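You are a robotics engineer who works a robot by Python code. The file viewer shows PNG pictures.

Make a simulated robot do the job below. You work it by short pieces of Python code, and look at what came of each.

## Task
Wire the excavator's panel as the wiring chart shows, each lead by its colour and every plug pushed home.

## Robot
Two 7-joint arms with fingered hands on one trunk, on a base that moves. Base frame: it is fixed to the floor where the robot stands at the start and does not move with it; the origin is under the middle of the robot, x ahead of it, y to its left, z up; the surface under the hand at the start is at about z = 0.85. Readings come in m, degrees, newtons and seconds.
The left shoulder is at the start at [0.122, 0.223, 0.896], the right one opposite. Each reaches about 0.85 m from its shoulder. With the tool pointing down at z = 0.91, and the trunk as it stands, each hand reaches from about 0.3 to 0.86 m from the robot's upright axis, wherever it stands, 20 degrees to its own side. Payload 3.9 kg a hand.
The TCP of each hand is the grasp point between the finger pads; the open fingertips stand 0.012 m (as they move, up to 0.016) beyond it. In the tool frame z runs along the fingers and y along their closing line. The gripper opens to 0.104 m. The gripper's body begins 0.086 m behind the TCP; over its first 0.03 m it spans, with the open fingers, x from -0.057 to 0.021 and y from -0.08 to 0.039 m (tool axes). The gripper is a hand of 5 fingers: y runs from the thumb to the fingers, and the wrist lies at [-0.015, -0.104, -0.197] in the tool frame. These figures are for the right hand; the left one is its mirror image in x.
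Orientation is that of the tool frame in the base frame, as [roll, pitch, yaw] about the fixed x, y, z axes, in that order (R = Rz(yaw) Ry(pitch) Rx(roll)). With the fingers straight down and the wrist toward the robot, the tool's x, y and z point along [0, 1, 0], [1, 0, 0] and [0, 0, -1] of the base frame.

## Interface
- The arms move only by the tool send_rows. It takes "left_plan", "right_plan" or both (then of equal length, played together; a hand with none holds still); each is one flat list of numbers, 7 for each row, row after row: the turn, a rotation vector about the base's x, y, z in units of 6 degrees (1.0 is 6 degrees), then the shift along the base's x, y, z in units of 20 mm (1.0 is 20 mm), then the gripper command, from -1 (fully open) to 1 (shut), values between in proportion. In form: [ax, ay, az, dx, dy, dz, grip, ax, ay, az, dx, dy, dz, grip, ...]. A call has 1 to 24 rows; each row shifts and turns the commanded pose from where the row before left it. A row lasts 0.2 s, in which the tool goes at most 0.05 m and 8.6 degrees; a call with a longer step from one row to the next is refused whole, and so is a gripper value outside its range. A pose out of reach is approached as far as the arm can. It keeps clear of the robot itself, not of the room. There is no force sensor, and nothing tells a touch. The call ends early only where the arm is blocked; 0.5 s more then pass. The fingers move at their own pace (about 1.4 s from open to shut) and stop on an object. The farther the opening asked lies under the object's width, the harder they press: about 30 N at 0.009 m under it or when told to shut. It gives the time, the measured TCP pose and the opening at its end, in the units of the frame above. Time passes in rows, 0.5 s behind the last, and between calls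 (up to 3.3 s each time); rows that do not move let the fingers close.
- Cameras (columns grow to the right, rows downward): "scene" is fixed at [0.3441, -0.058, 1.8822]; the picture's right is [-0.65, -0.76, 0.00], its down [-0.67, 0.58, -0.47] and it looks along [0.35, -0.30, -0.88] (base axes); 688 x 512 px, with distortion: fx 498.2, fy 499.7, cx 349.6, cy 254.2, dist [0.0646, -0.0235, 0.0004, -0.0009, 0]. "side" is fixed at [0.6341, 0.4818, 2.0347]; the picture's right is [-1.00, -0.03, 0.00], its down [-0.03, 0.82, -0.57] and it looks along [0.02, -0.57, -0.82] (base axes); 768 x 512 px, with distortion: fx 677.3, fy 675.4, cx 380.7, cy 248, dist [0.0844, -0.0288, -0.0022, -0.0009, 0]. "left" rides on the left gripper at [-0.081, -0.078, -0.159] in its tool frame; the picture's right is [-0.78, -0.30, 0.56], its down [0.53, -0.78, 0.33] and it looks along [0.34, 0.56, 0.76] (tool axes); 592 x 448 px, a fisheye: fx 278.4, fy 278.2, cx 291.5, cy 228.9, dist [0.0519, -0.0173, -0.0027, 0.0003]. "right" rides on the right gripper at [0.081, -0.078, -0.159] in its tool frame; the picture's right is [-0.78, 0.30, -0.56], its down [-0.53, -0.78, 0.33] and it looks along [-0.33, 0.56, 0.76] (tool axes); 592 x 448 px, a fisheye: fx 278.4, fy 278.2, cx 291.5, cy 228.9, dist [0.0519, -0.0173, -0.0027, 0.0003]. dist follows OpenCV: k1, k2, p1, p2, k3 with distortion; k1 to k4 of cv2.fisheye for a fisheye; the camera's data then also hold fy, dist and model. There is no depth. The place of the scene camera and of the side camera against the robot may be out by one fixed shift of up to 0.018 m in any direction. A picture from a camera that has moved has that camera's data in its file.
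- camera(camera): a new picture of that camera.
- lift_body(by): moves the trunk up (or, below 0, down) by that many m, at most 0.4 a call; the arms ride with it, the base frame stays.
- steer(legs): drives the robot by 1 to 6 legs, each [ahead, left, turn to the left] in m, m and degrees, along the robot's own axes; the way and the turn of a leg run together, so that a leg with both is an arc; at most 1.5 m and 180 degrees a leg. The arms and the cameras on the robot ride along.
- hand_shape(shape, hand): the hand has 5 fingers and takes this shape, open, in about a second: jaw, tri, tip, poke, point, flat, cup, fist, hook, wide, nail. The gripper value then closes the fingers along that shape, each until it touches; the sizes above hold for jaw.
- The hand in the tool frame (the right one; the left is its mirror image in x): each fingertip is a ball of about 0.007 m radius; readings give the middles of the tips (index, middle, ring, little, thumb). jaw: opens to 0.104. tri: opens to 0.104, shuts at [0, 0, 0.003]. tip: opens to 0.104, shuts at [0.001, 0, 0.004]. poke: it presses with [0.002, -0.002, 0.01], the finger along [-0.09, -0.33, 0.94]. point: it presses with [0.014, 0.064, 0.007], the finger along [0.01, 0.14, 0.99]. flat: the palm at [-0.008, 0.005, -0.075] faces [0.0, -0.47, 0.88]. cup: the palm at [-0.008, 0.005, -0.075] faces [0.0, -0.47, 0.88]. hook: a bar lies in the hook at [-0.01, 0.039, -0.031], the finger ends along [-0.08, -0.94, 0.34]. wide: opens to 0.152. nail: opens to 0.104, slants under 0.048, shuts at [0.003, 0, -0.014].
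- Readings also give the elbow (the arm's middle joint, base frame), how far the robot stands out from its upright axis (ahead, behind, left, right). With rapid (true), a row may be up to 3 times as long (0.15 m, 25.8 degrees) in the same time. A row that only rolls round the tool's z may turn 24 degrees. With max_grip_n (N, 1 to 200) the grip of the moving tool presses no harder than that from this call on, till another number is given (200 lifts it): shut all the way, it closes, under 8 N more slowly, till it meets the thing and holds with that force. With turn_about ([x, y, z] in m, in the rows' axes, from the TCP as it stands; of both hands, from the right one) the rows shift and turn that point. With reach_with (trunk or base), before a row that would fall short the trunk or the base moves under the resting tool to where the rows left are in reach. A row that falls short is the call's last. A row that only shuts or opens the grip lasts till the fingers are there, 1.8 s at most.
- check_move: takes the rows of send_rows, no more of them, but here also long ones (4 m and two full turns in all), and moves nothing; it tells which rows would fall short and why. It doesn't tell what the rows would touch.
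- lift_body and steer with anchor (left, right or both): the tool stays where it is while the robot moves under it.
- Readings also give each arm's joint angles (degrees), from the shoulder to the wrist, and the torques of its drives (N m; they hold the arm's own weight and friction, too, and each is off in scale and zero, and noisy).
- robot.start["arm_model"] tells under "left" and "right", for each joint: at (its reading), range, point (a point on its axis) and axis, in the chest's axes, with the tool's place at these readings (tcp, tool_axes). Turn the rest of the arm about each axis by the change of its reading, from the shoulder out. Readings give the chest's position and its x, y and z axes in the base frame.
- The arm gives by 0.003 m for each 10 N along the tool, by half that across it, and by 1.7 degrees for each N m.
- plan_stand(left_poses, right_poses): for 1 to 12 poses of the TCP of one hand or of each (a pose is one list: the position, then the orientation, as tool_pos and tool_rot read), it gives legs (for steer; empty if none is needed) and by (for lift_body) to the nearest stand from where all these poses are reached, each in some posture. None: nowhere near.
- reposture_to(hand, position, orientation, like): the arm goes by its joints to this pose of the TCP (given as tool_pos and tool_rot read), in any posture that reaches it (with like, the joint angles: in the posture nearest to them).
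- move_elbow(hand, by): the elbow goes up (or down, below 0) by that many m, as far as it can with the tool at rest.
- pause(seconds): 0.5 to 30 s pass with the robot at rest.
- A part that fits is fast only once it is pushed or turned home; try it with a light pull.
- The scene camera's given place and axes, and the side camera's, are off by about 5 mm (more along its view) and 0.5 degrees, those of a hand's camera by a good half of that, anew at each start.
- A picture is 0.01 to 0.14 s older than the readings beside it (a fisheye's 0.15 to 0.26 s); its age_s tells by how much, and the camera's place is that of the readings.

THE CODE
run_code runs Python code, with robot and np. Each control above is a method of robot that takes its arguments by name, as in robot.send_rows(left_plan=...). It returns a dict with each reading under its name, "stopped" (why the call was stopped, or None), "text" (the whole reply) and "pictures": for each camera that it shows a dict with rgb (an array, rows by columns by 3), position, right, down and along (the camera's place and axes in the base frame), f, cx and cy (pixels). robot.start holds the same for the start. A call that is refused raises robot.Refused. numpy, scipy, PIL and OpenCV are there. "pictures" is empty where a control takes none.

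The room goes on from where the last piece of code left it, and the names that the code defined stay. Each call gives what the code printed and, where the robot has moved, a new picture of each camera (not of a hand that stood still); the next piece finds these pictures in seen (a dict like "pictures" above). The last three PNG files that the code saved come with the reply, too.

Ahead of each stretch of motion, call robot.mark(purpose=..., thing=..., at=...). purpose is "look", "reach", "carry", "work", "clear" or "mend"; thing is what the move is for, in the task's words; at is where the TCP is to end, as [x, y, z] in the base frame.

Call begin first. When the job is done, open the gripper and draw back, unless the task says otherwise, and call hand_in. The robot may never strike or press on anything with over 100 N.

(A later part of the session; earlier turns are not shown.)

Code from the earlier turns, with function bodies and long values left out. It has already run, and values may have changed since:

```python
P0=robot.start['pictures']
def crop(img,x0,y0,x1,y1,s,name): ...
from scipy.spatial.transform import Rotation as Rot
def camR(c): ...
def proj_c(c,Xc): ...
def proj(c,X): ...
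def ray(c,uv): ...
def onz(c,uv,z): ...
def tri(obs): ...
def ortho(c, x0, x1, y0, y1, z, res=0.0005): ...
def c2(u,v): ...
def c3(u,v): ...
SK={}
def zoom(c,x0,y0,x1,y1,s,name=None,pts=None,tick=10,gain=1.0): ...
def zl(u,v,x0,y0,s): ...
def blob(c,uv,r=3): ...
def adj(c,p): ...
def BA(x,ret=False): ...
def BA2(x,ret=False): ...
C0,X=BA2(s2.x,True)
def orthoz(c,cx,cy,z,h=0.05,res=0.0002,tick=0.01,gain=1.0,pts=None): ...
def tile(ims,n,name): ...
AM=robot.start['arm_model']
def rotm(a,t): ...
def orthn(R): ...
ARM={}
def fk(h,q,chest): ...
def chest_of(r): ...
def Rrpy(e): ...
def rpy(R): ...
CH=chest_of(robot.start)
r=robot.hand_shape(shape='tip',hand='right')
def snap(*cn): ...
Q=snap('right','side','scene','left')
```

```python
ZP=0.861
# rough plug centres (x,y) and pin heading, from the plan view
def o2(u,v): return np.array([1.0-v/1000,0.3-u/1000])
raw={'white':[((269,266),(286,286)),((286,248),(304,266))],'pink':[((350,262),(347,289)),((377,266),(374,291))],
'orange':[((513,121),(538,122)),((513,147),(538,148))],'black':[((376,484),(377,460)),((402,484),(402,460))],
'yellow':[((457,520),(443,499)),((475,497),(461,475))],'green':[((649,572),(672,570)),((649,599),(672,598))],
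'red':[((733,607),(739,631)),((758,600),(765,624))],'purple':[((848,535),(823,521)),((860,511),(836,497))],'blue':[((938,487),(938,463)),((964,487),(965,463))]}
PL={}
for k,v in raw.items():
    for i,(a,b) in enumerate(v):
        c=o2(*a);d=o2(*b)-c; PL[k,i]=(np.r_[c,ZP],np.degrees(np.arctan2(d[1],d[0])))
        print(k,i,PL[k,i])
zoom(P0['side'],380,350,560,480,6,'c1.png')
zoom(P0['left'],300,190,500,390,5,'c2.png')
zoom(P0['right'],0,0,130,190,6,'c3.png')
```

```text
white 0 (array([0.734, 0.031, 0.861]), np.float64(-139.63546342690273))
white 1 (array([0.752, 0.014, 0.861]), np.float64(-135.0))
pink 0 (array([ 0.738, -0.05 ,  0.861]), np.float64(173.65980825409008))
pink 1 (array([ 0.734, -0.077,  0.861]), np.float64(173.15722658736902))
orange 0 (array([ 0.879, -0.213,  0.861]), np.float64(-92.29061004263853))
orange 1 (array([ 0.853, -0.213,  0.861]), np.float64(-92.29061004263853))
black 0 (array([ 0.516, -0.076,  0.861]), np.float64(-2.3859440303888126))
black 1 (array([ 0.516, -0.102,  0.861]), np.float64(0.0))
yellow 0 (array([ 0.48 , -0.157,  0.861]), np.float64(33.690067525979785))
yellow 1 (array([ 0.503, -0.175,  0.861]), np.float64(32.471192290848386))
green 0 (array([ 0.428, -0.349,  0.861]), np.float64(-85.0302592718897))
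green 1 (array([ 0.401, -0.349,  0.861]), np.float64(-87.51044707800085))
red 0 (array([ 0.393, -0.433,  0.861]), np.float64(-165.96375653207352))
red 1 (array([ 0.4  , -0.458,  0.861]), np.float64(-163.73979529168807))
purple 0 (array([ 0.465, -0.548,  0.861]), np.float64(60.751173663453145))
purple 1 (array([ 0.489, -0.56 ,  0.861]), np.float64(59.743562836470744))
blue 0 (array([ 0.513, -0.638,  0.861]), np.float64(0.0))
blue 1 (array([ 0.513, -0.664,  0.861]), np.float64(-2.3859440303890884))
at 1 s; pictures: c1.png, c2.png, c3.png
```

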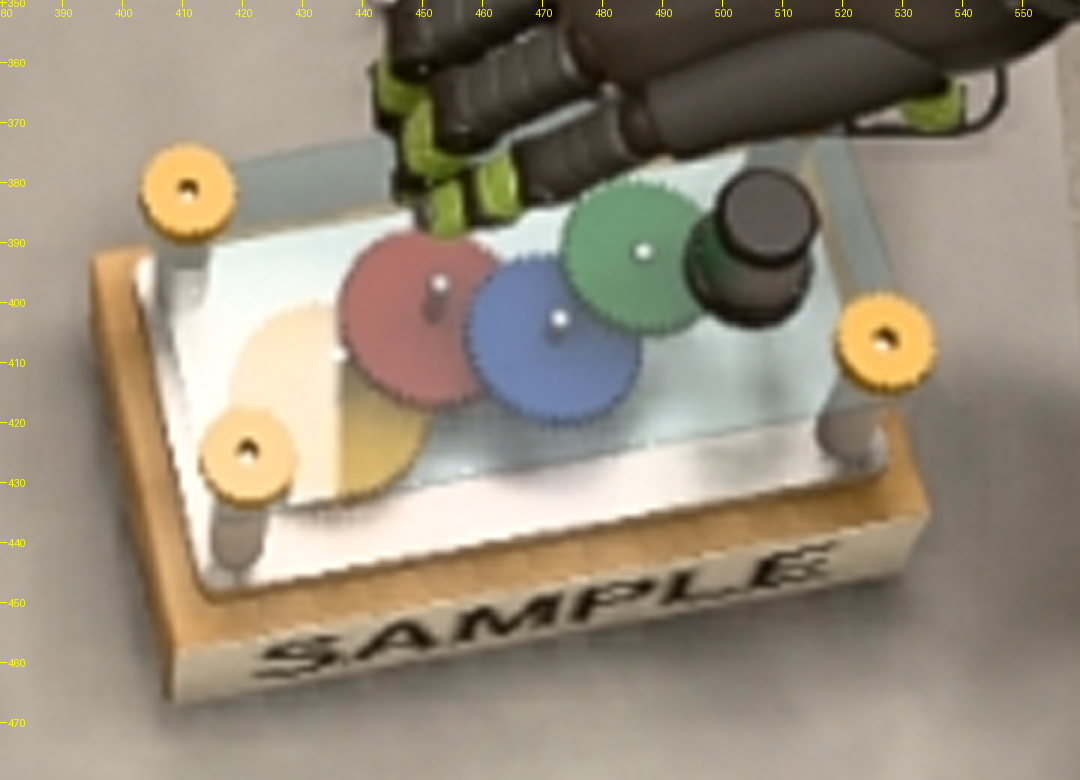

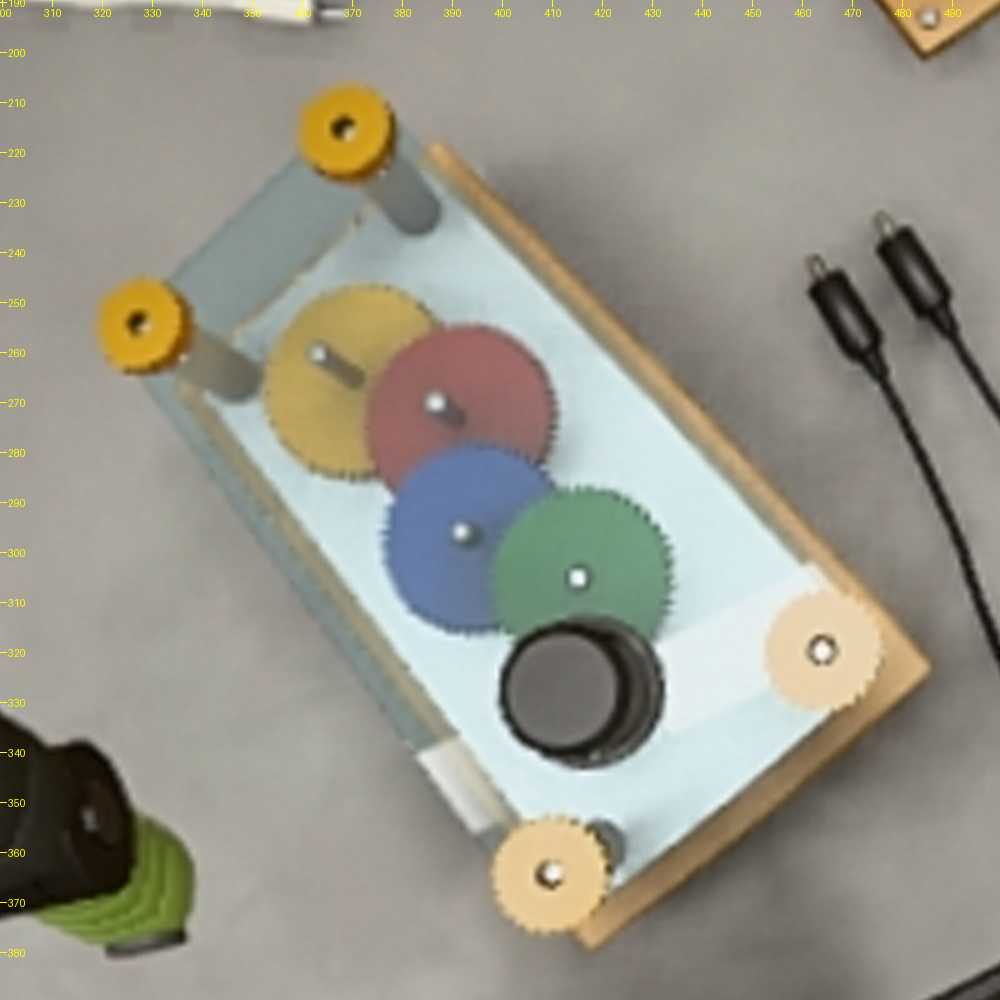

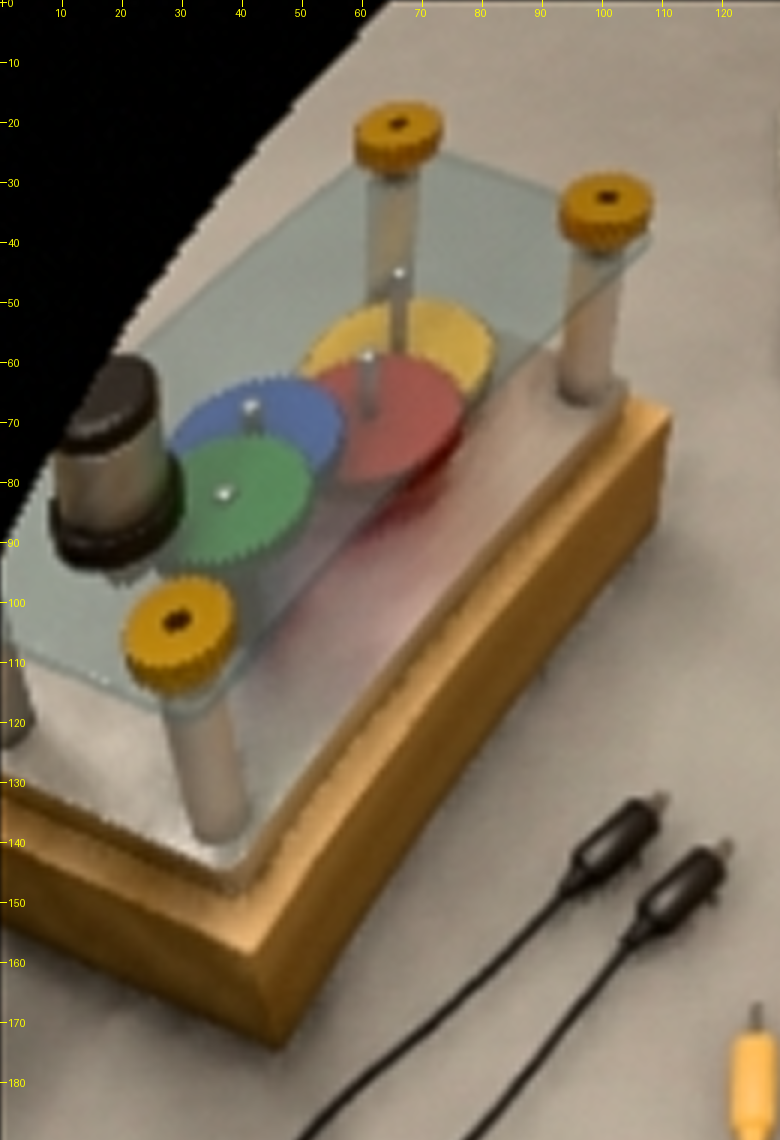

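```python
GB={'n1':[('side',zl(188,188,380,350,6)),('left',zl(344,129,300,190,5)),('right',zl(608,197,0,0,6))],
'n2':[('side',zl(248,449,380,350,6)),('left',zl(139,322,300,190,5)),('right',zl(398,123,0,0,6))],
'n3':[('side',zl(884,338,380,350,6)),('left',zl(552,873,300,190,5))],
'n4':[('left',zl(822,650,300,190,5)),('right',zl(177,621,0,0,6))],
'mot':[('side',zl(767,214,380,350,6)),('left',zl(562,692,300,190,5))],
'c1':[('left',zl(436,142,300,190,5)),('right',zl(670,412,0,0,6)),('side',zl(92,256,380,350,6))],
'c4':[('left',zl(930,668,300,190,5)),('right',zl(253,953,0,0,6))],
'c3':[('left',zl(590,948,300,190,5)),('side',zl(928,511,380,350,6))]}
for k,v in GB.items(): print(k,tri([(C0[c],uv) for c,uv in v]))
print('c2',onz(C0['side'],zl(172,648,380,350,6),0.894),'table',onz(C0['side'],zl(175,702,380,350,6),0.854))
print('table corner',tri([(C0['scene'],np.array([603,303.])),(C0['right'],np.array([356,408.]))]))
print('room corner',tri([(C0['scene'],np.array([412,134.])),(C0['side'],np.array([283,113.]))]))
print('wall',onz(C0['side'],(203,500),0.854),onz(C0['side'],(240,310),0.854),'rwall',onz(C0['side'],(520,121),0.854))
print('table edge',onz(C0['side'],(570,500),0.854),onz(C0['side'],(545,250),0.854))
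for uv in[(563,430),(572,510),(590,418)]: print('base',[onz(C0['side'],uv,z) for z in(0.15,0.25,0.35)])
for uv in[(437,425),(565,368),(500,385)]: print('baseL',[onz(C0['left'],uv,z) for z in(0.15,0.25,0.35)])
for uv in[(5,283),(60,290),(88,335),(92,400)]: print('baseR',[onz(C0['right'],uv,z) for z in(0.15,0.25,0.35)])
zoom(P0['side'],500,0,768,512,3,'c1.png',tick=20,gain=1.6)
zoom(P0['right'],0,250,260,448,4,'c2.png',tick=20,gain=1.8)
zoom(P0['left'],400,330,592,448,5,'c3.png',tick=20,gain=1.8)
```

```text
n1 (array([0.6002, 0.0226, 0.9889]), [array([-0.2, -0. ]), array([ 0.2, -0.3]), array([-0.4,  0. ])])
n2 (array([0.5837, 0.0965, 0.9891]), [array([-0.3, -0.1]), array([0.2, 0. ]), array([-0.3, -0. ])])
n3 (array([0.4117, 0.0586, 0.9885]), [array([-0.2, -0.1]), array([0. , 0.4])])
n4 (array([ 0.4287, -0.0153,  0.9891]), [array([ 0. , -0.2]), array([-0.2,  0.1])])
mot (array([0.4452, 0.0358, 1.0151]), [array([-0.1, -0.1]), array([0. , 0.2])])
c1 (array([0.6257, 0.0073, 0.9034]), [array([ 0.2, -0.1]), array([-0.2, -0. ]), array([-0.1, -0. ])])
c4 (array([ 0.4129, -0.0407,  0.9035]), [array([-0. , -0.6]), array([-0.4,  0.2])])
c3 (array([0.3864, 0.0749, 0.9035]), [array([0. , 0.4]), array([-0.3, -0.1])])
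c2 [0.6001 0.1195 0.894 ] table [0.5979 0.122  0.854 ]
table corner (array([ 0.3051, -0.7125,  0.8811]), [array([0., 0.]), array([-0., -0.])])
room corner (array([ 0.9221, -0.7523,  0.8445]), [array([-0. ,  0.3]), array([-0.2, -0.3])])
wall [0.9429 0.1878 0.854 ] [ 0.9399 -0.1789  0.854 ] rwall [ 0.3355 -0.7338  0.854 ]
table edge [0.3269 0.1662 0.854 ] [ 0.3132 -0.3482  0.854 ]
base [array([ 0.1394, -0.218 ,  0.15  ]), array([ 0.1655, -0.1805,  0.25  ]), array([ 0.1916, -0.143 ,  0.35  ])]
base [array([ 0.1435, -0.0013,  0.15  ]), array([0.1694, 0.0247, 0.25  ]), array([0.1953, 0.0507, 0.35  ])]
base [array([ 0.0581, -0.257 ,  0.15  ]), array([ 0.0885, -0.2174,  0.25  ]), array([ 0.1189, -0.1779,  0.35  ])]
baseL [array([0.1259, 0.2275, 0.15  ]), array([0.1509, 0.2072, 0.25  ]), array([0.176 , 0.1868, 0.35  ])]
baseL [array([ 0.0806, -0.2992,  0.15  ]), array([ 0.1096, -0.2742,  0.25  ]), array([ 0.1386, -0.2492,  0.35  ])]
baseL [array([ 0.1644, -0.048 ,  0.15  ]), array([ 0.1861, -0.0446,  0.25  ]), array([ 0.2079, -0.0413,  0.35  ])]
baseR [array([0.185 , 0.2076, 0.15  ]), array([0.1936, 0.1655, 0.25  ]), array([0.2022, 0.1233, 0.35  ])]
baseR [array([0.2922, 0.0007, 0.15  ]), array([ 0.2913, -0.0232,  0.25  ]), array([ 0.2905, -0.0471,  0.35  ])]
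baseR [array([ 0.2069, -0.1726,  0.15  ]), array([ 0.2135, -0.1812,  0.25  ]), array([ 0.2202, -0.1899,  0.35  ])]
baseR [array([-0.0057, -0.2838,  0.15  ]), array([ 0.0197, -0.2827,  0.25  ]), array([ 0.0451, -0.2815,  0.35  ])]
at 1 s; pictures: c1.png, c2.png, c3.png
```

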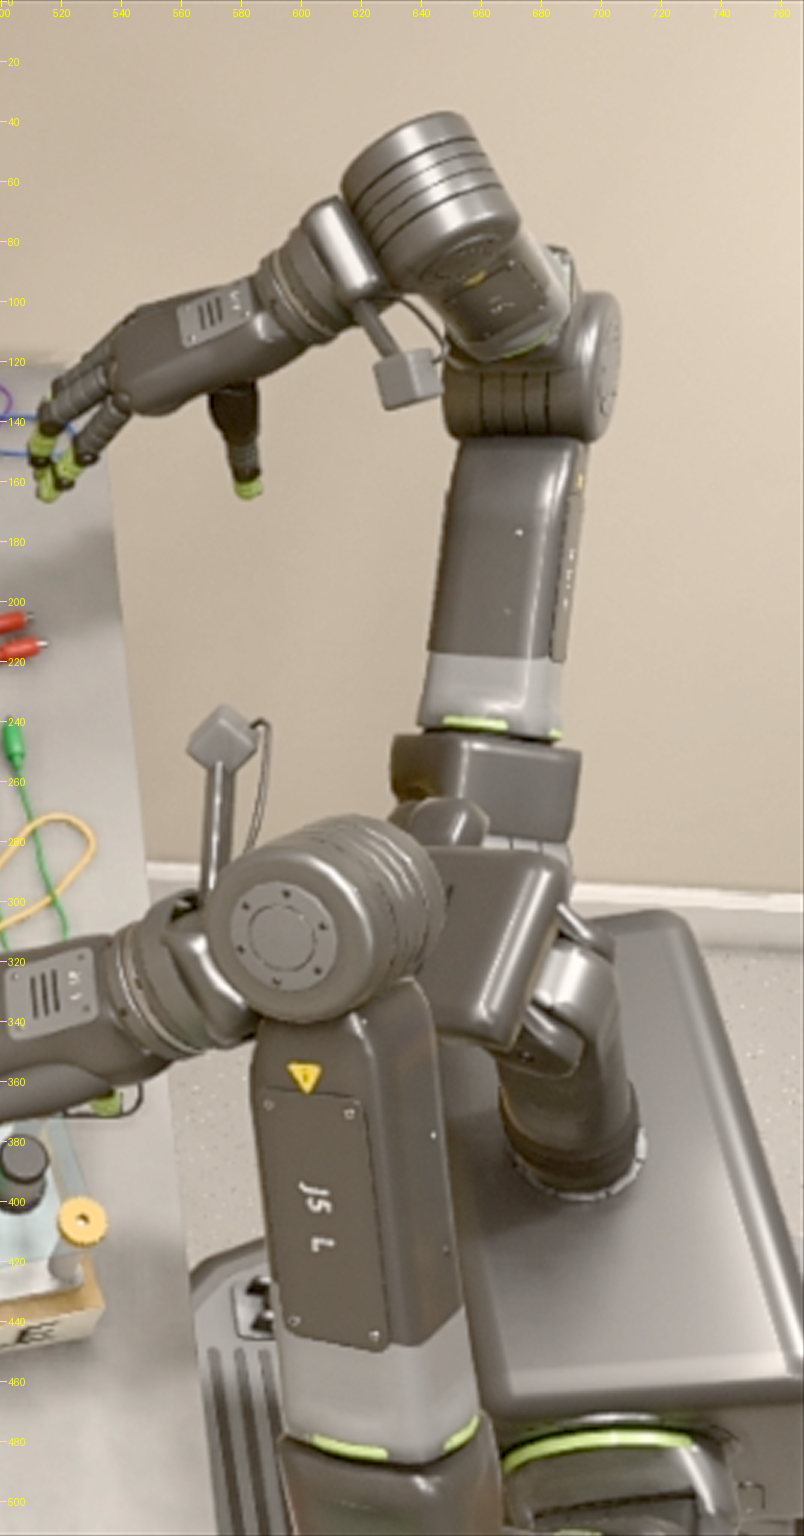

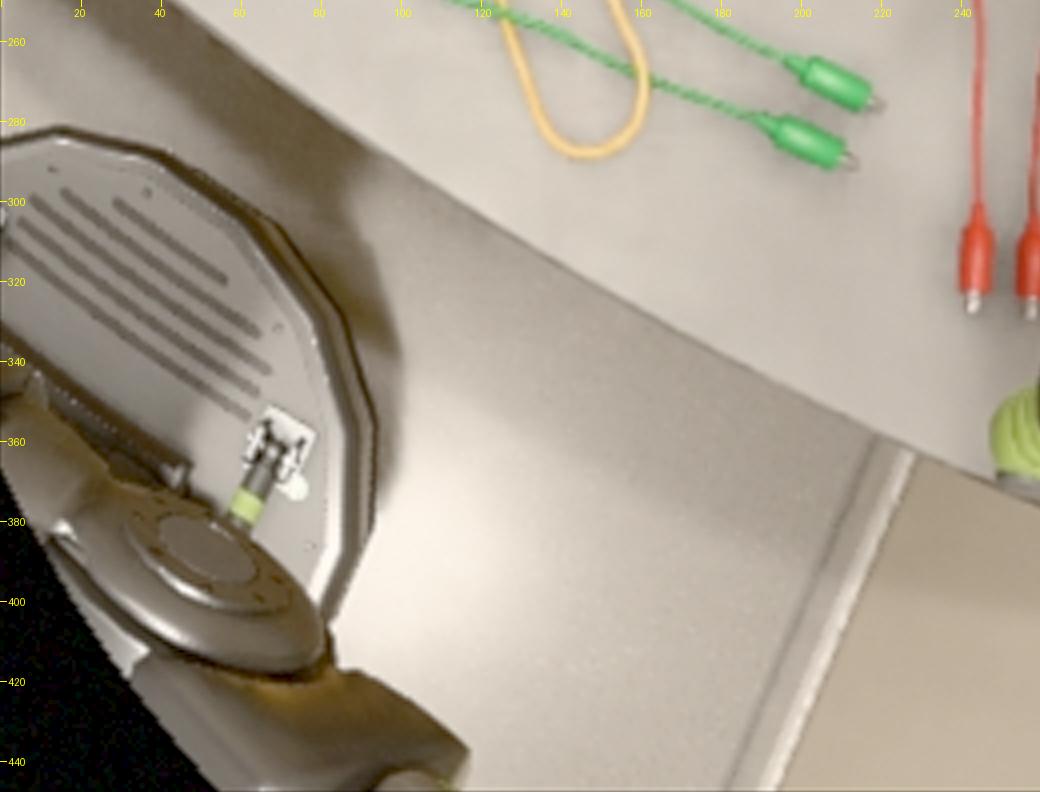

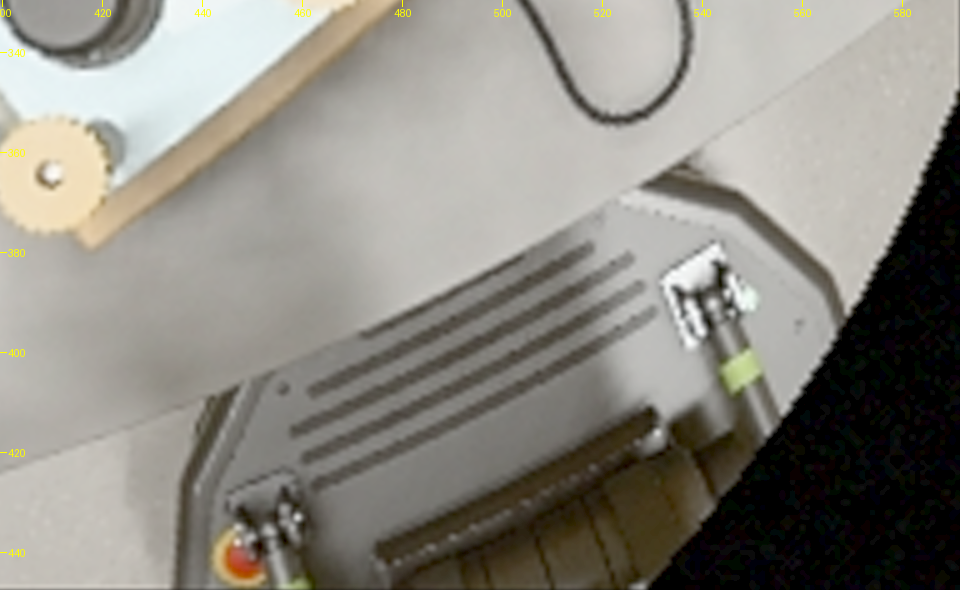

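```python
ZT=0.854; ZB=0.8915
for h in ARM:
    p,R,P,A=fk(h,np.zeros(7),(np.zeros(3),np.eye(3))); ARM[h]['R0']=R
def Rx_(t): c,s=np.cos(t),np.sin(t);o=np.ones_like(t);z=0*o;return np.stack([o,z,z,z,c,-s,z,s,c],-1).reshape(t.shape+(3,3))
def Ry_(t): c,s=np.cos(t),np.sin(t);o=np.ones_like(t);z=0*o;return np.stack([c,z,s,z,o,z,-s,z,c],-1).reshape(t.shape+(3,3))
def wrap(a): return (a+np.pi)%(2*np.pi)-np.pi
def WT(h): return np.array([-0.015 if h=='right' else 0.015,-0.1044,-0.1972])
def ik_all(h,p,R,chest,n=72):
    """all swivel solutions: q (m,7), elbow (m,3), wrist, shoulder"""
    sg=1 if h=='left' else -1
    Sc=np.array([0.038,0.223*sg,0]);W=p+R@WT(h)
    w=chest[1].T@(W-chest[0])-Sc;d=np.linalg.norm(w)
    e=np.array([0.0207,0,-0.3275]);f=np.array([-0.0192,0,-0.3024])
    le,lf=np.linalg.norm(e),np.linalg.norm(f)
    c=(d*d-le*le-lf*lf)/(2*le*lf)
    if abs(c)>1: return None
    q4=np.arccos(c)+np.arctan2(0.0207,0.3275)+np.arctan2(0.0192,0.3024)
    R4=rotm([0,-1,0],q4);v=e+R4@f;v/=np.linalg.norm(v);wn=w/d
    ax=np.cross(v,wn);Ra=rotm(ax/np.linalg.norm(ax),np.arccos(np.clip(v@wn,-1,1)))
    ph=np.linspace(-np.pi,np.pi,n,endpoint=False)
    Rs=Rot.from_rotvec(ph[:,None]*wn).as_matrix()@Ra
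    # Rs=Ry(-q1) Rx(sg q2) Rz(sg q3)
    b=np.arcsin(np.clip(-Rs[:,1,2],-1,1));a=np.arctan2(Rs[:,0,2],Rs[:,2,2]);g=np.arctan2(Rs[:,1,0],Rs[:,1,1])
    Rw=np.transpose(Rs@R4,(0,2,1))@(chest[1].T@R@ARM[h]['R0'].T)
    B=np.arccos(np.clip(Rw[:,2,2],-1,1));Aa=np.arctan2(Rw[:,1,2],Rw[:,0,2]);G=np.arctan2(Rw[:,2,1],-Rw[:,2,0])
    out=[]
    for s1 in(0,1):
        a_,b_,g_=(a,b,g) if s1==0 else (wrap(a+np.pi),wrap(sg*np.pi-b),wrap(g+np.pi))
        for s2 in(0,1):
            A_,B_,G_=(Aa,B,G) if s2==0 else (wrap(Aa+np.pi),-B,wrap(G+np.pi))
            out.append(np.c_[-a_,sg*b_,sg*g_,np.full(n,q4),sg*A_,-B_,sg*G_])
    q=np.vstack(out);E=np.tile((Rs@e+Sc)@chest[1].T+chest[0],(4,1))
    return q,E,W,chest[1]@Sc+chest[0]
def jmargin(h,q):
    L=ARM[h]['lim'];return np.degrees(np.minimum(q-L[:,0],L[:,1]-q).min(-1))
q,E,W,S=ik_all('right',np.array(r['right_tool_pos']),Rrpy(r['right_tool_rot']),CH,360)
i=np.argmin(np.abs(np.degrees(q)-r['right_joint angles']).sum(1));print(np.degrees(q[i]),E[i])
q,E,W,S=ik_all('left',np.array(r['left_tool_pos']),Rrpy(r['left_tool_rot']),CH,360)
i=np.argmin(np.abs(np.degrees(q)-r['left_joint angles']).sum(1));print(np.degrees(q[i]),E[i])

def hand_spheres(h,w=0.013):
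    y=w/2+0.007
    S=[(.0015,y,.004,.007),(0,-y,.003,.007),(.002,y+.006,-.014,.008),(.004,.034,-.033,.009),(.005,.028,-.052,.01),(.006,.022,-.072,.014),
       (0,-y-.008,-.018,.0095),(0,-.036,-.04,.012),(0,-.038,-.062,.015),(0,-.035,-.085,.018),
       (-.011,.03,-.033,.008),(-.010,.008,-.028,.008),(-.009,-.0044,-.042,.007),
       (-.028,.027,-.041,.008),(-.026,.005,-.037,.008),(-.025,-.0076,-.051,.007),
       (-.043,.018,-.05,.008),(-.04,.002,-.045,.008),(-.0364,-.008,-.056,.007),(-.046,.01,-.07,.011)]
    F=np.array([-.015,-.0713,-.1533]);a=np.array([0,.602,.799])
    for s_ in(.06,.09,.12):
        for x in(-.038,-.017,.003): S.append((x,F[1]+s_*a[1],F[2]+s_*a[2],.02))
    for s_ in(0,.03): S.append(tuple(F+s_*a)+(.04,))
    S+=[(-.015,-.1044,-.1972,.062),(.086,-.086,-.170,.026),(.05,-.083,-.168,.01),(.025,-.08,-.165,.02)]
    S=np.array(S)
    if h=='left': S[:,0]*=-1
    return S
def sd_box(X,c,ang,half,z0,z1):
    ca,sa=np.cos(ang),np.sin(ang);d=X[...,:2]-c
    q=np.stack([np.abs(d[...,0]*ca+d[...,1]*sa)-half[0],np.abs(-d[...,0]*sa+d[...,1]*ca)-half[1],np.abs(X[...,2]-(z0+z1)/2)-(z1-z0)/2],-1)
    return np.linalg.norm(np.maximum(q,0),axis=-1)+np.minimum(q.max(-1),0)
def sd_cyl(X,c,r_,z1):
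    q=np.stack([np.linalg.norm(X[...,:2]-c[:2],axis=-1)-r_,X[...,2]-z1],-1)
    return np.linalg.norm(np.maximum(q,0),axis=-1)+np.minimum(q.max(-1),0)
PA=np.radians(-1.3)
def env_parts(X,plugged=()):
    d={}
    d['table']=sd_box(X,np.array([0.715,0]),PA,(0.4,1.0),0.80,ZT)
    d['back']=0.9385+0.0227*X[...,1]-X[...,0]
    d['rwall']=X[...,1]+0.733+0.0227*(X[...,0]-0.33)
    d['gear']=np.minimum(np.minimum(sd_box(X,np.array([0.506,0.0405]),np.radians(12.6),(0.11,0.061),0.8,0.904),sd_box(X,np.array([0.506,0.0405]),np.radians(12.6),(0.103,0.053),0.8,0.99)),sd_cyl(X,np.array([0.4452,0.0358]),0.02,1.016))
    d['board']=sd_box(X,np.array([0.678,-0.398]),PA,(0.11,0.25),0.8,ZT+0.010)
    d['blocks']=np.minimum.reduce([sd_box(X,np.array([0.732,-0.239]),PA,(0.042,0.072),0.8,ZB),sd_box(X,np.array([0.614,-0.376]),PA,(0.038,0.172),0.8,ZB),
        sd_box(X,np.array([0.615,-0.599]),PA,(0.045,0.04),0.8,ZB),sd_box(X,np.array([0.733,-0.467]),PA,(0.05,0.14),0.8,ZB)])
    if len(plugged):
        d['plugs']=np.minimum.reduce([np.minimum(sd_cyl(X,SK[k],0.0065,ZB+0.027),sd_cyl(X,SK[k],0.004,ZB+0.037)) for k in plugged])
    return d
def env(X,plugged=()): return np.minimum.reduce(list(env_parts(X,plugged).values()))
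def hand_clear(h,p,R,plugged=(),w=0.013,skip=2,detail=False):
    S=hand_spheres(h,w)[skip:];X=p+S[:,:3]@R.T
    d=env_parts(X,plugged)
    if detail: return {k:(round(float((v-S[:,3]).min())*1000,1),int(np.argmin(v-S[:,3]))+skip) for k,v in d.items() if (v-S[:,3]).min()<0.03}
    return min((v-S[:,3]).min() for v in d.values())
def arm_clear(E,W,S):
    t=np.array([0,.25,.5,.75])[None,:,None]
    X=np.concatenate([E[:,None]+(W-E)[:,None]*t,E[:,None]+(S-E)[:,None]*t[:,1:]],1)
    return (env(X)-np.array([.065,.055,.05,.05,.055,.055,.055])).min(1)
def best_post(h,p,R,chest):
    o=ik_all(h,p,R,chest)
    if o is None: return None
    q,E,W,S=o;m=jmargin(h,q);ok=m>0
    if not ok.any(): return None
    q,E,m=q[ok],E[ok],m[ok];c=arm_clear(E,W,S)
    sc=np.minimum(m/20,c/0.04);i=np.argmax(sc)
    return dict(sc=sc[i],q=np.degrees(q[i]),E=E[i],m=m[i],c=c[i],n=(sc>0.2).sum())
def u_tool(h,opt,a):
    s=(1 if h=='right' else -1)*(1 if opt=='A' else -1);a=np.radians(a)
    return np.array([s*np.cos(a),0,np.sin(a)])
def R_pick(h,opt,a,hd):
    u=u_tool(h,opt,a);dn=np.array([-np.sign(u[0])*u[2],0,abs(u[0])])
    U=np.array([np.cos(np.radians(hd)),np.sin(np.radians(hd)),0]);D=np.array([0,0,-1.])
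    return np.c_[U,D,np.cross(U,D)]@np.c_[u,dn,np.cross(u,dn)].T
def R_ins(u,yaw):
    """u (plug axis in the tool frame) points down; tool y heads to yaw"""
    y=np.array([0,1.,0]);y=y-u*(u@y);y/=np.linalg.norm(y)
    Y=np.array([np.cos(np.radians(yaw)),np.sin(np.radians(yaw)),0]);D=np.array([0,0,-1.])
    return np.c_[D,Y,np.cross(D,Y)]@np.c_[u,y,np.cross(u,y)].T
def chest_at(bx,by,hd,dz,pitch=23.6,cx=0.088):
    Rz=rotm([0,0,1],np.radians(hd));return (np.array([bx,by,0])+Rz@np.array([cx,0,0.911+dz]),Rz@rotm([0,1,0],np.radians(pitch)))
for ch in[(0,0,0,0.0),(0,0,0,0.3),(0.08,-0.2,0,0.3),(0.12,0,0,0.25)]:
    print('stand',ch)
    for col in raw:
        c,hd=PL[col,0];s_=''
        for h in('left','right'):
            for opt in'AB':
                R=R_pick(h,opt,42,hd);b=best_post(h,c,R,chest_at(*ch))
                s_+=f' {h[0]}{opt}:'+('      -      ' if b is None else '%3d/%4d/%4d'%(b['m'],b['c']*1000,hand_clear(h,c+[0,0,.003],R)*1000))
        print('%7s'%col,s_)
```

```text
[  33.8096  124.252    49.7146   91.5393  -57.845   105.158  -152.0216] [ 0.101  -0.4866  1.0918]
[ 163.5331   16.7321  -71.7245   67.8966   93.9835 -115.0694   54.0939] [0.3233 0.2966 1.1447]
stand (0, 0, 0, 0.0)
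  white  lA:      -       lB:      -       rA:      -       rB:      -      
   pink  lA:      -       lB:      -       rA:      -       rB:      -      
 orange  lA:      -       lB:      -       rA:      -       rB:      -      
  black  lA:  6/  32/   7 lB:  9/  13/ -48 rA:  8/  11/ -46 rB: 12/  95/   6
 yellow  lA:      -       lB: 14/  30/  11 rA:      -       rB: 23/  51/  11
  green  lA:  0/   2/   7 lB:      -       rA:      -       rB:      -      
    red  lA:      -       lB:      -       rA:      -       rB:  4/ 132/  11
 purple  lA:      -       lB:      -       rA: 37/  79/   7 rB:      -      
   blue  lA:      -       lB:      -       rA: 37/  85/   7 rB:  7/  12/ -69
stand (0, 0, 0, 0.3)
  white  lA:      -       lB:      -       rA:      -       rB:      -      
   pink  lA:      -       lB:      -       rA:      -       rB:      -      
 orange  lA:      -       lB:      -       rA:      -       rB:      -      
  black  lA:  2/  30/   7 lB:  9/  18/ -48 rA:  9/  37/ -46 rB: 18/ 149/   6
 yellow  lA:      -       lB: 10/  24/  11 rA:  8/ 103/   7 rB: 28/ 148/  11
  green  lA:  2/   6/   7 lB:      -       rA: 13/ 128/   7 rB:  5/ 155/  11
    red  lA:      -       lB:      -       rA: 15/ 118/   7 rB: 13/ 167/  11
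 purple  lA:      -       lB:      -       rA: 54/  99/   7 rB:      -      
   blue  lA:      -       lB:      -       rA: 45/ 104/   7 rB:  6/  12/ -69
stand (0.08, -0.2, 0, 0.3)
  white  lA:      -       lB:      -       rA:      -       rB:      -      
   pink  lA:      -       lB:      -       rA:      -       rB:      -      
 orange  lA: 12/  27/   7 lB:      -       rA:      -       rB:      -      
  black  lA: 17/  53/   7 lB:  6/  19/ -48 rA:      -       rB: 25/ 138/   6
 yellow  lA:  6/ 120/   7 lB:  6/ 102/  11 rA: 19/  57/   7 rB: 16/ 110/  11
  green  lA: 19/  74/   7 lB: 32/  62/  11 rA: 19/ 112/   7 rB:  9/  71/  11
    red  lA: 19/  52/   7 lB:      -       rA: 12/  21/   7 rB: 15/ 130/  11
 purple  lA:      -       lB:      -       rA: 13/  30/   7 rB: 16/  38/ -35
   blue  lA:      -       lB:      -       rA:  9/  23/   7 rB:  1/   0/ -69
stand (0.12, 0, 0, 0.25)
  white  lA: 49/  94/   7 lB:      -       rA:      -       rB:      -      
   pink  lA:      -       lB:      -       rA:      -       rB:      -      
 orange  lA:  4/  10/   7 lB:      -       rA:      -       rB: 35/ 104/  11
  black  lA:      -       lB:  7/  16/ -48 rA:  7/  27/ -46 rB:      -      
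 yellow  lA:      -       lB:  3/  12/  11 rA:      -       rB:  3/ 119/  11
  green  lA:      -       lB:  0/   4/  11 rA: 13/ 113/   7 rB:      -      
    red  lA:      -       lB:      -       rA: 30/ 126/   7 rB: 10/ 167/  11
 purple  lA:      -       lB:      -       rA: 42/  94/   7 rB: 16/  33/ -35
   blue  lA:      -       lB:      -       rA: 27/  99/   7 rB:  4/   8/ -69
at 1 s; pictures: none, as the robot has not moved
```

```python
robot.mark(purpose='reach',thing='the leads (raise the trunk to work over the table)',at=[0.363,-0.351,1.123])
r=robot.lift_body(by=0.32,anchor='both')
print(r['text'])
```

```text
t: 6.1
left_tool_pos: [0.4909, 0.0702, 1.1563]
left_tool_rot: [-179.9, -0.1, 90.0]
left_opening: 0.1038
left_shape: jaw
left_fingertips: [[-0.0058, 0.0579, 0.0025], [0.0113, 0.0592, 0.0041], [0.0282, 0.0601, 0.0006], [0.0438, 0.057, -0.0189], [-0.0006, -0.059, 0.002]]
left_joint angles: [109.6, 30.7, -95.5, 106.1, 71.3, -80.6, 77.7]
left_joint torques: [15.74, 0.83, 6.68, -1.12, -0.58, 0.02, 0.1]
left_elbow: [0.2842, 0.3739, 1.3475]
right_tool_pos: [0.3613, -0.3508, 1.1229]
right_tool_rot: [-179.8, -0.2, 90.0]
right_opening: 0.1036
right_shape: tip
right_fingertips: [[0.0008, 0.0582, 0.002], [-0.0093, -0.0042, -0.0473], [-0.0243, -0.0078, -0.0553], [-0.036, -0.0078, -0.0615], [-0.0004, -0.0601, 0.0022]]
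right_joint angles: [1.0, 87.6, 15.9, 132.4, -105.3, 76.7, -136.8]
right_joint torques: [7.67, 10.64, 4.27, -1.48, -0.47, -0.88, -0.03]
right_elbow: [0.0319, -0.5494, 1.2447]
trunk travel left (down, up): [-0.37, 0.021]
robot x, y, heading: [0.0, 0.001, -0.2]
stands out: [0.567, 0.321, 0.435, 0.621]
chest position: [-0.0286, -0.0014, 1.2523]
chest axes: [[1.0, 0.0, -0.0035], [0.0, 1.0, 0.0013], [0.0035, -0.0013, 1.0]]
at 6 s; pictures: scene, side
```

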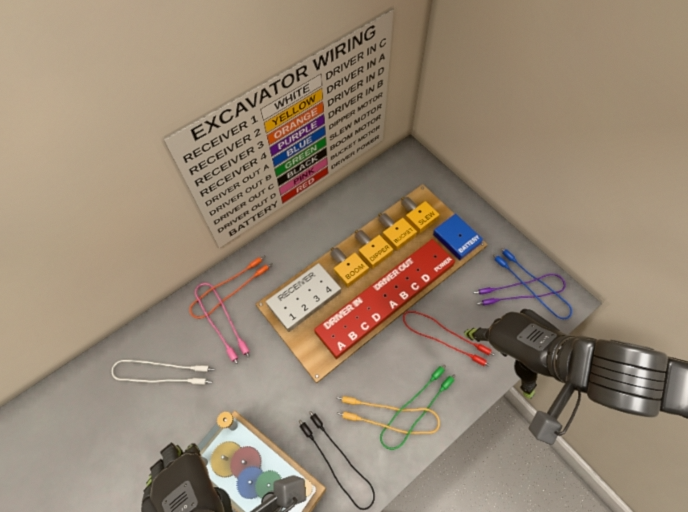

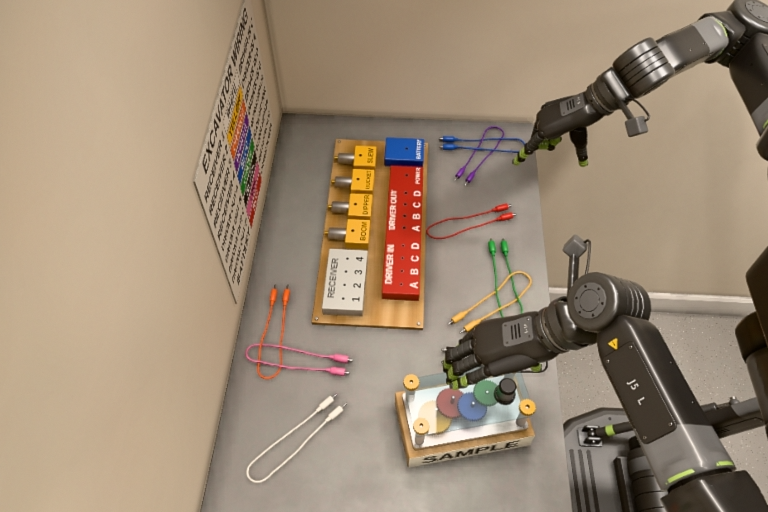

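```python
Q=snap('right','side','scene','left')
CH=chest_of(r)
zoom(Q['side'],540,0,768,512,3,'c1.png',tick=20,gain=1.8)
zoom(Q['right'],0,230,400,448,4,'c2.png',tick=20,gain=1.8)
zoom(Q['left'],140,300,592,448,3,'c3.png',tick=20,gain=1.8)
```

```text
at 6 s; pictures: c1.png, c2.png, c3.png
```

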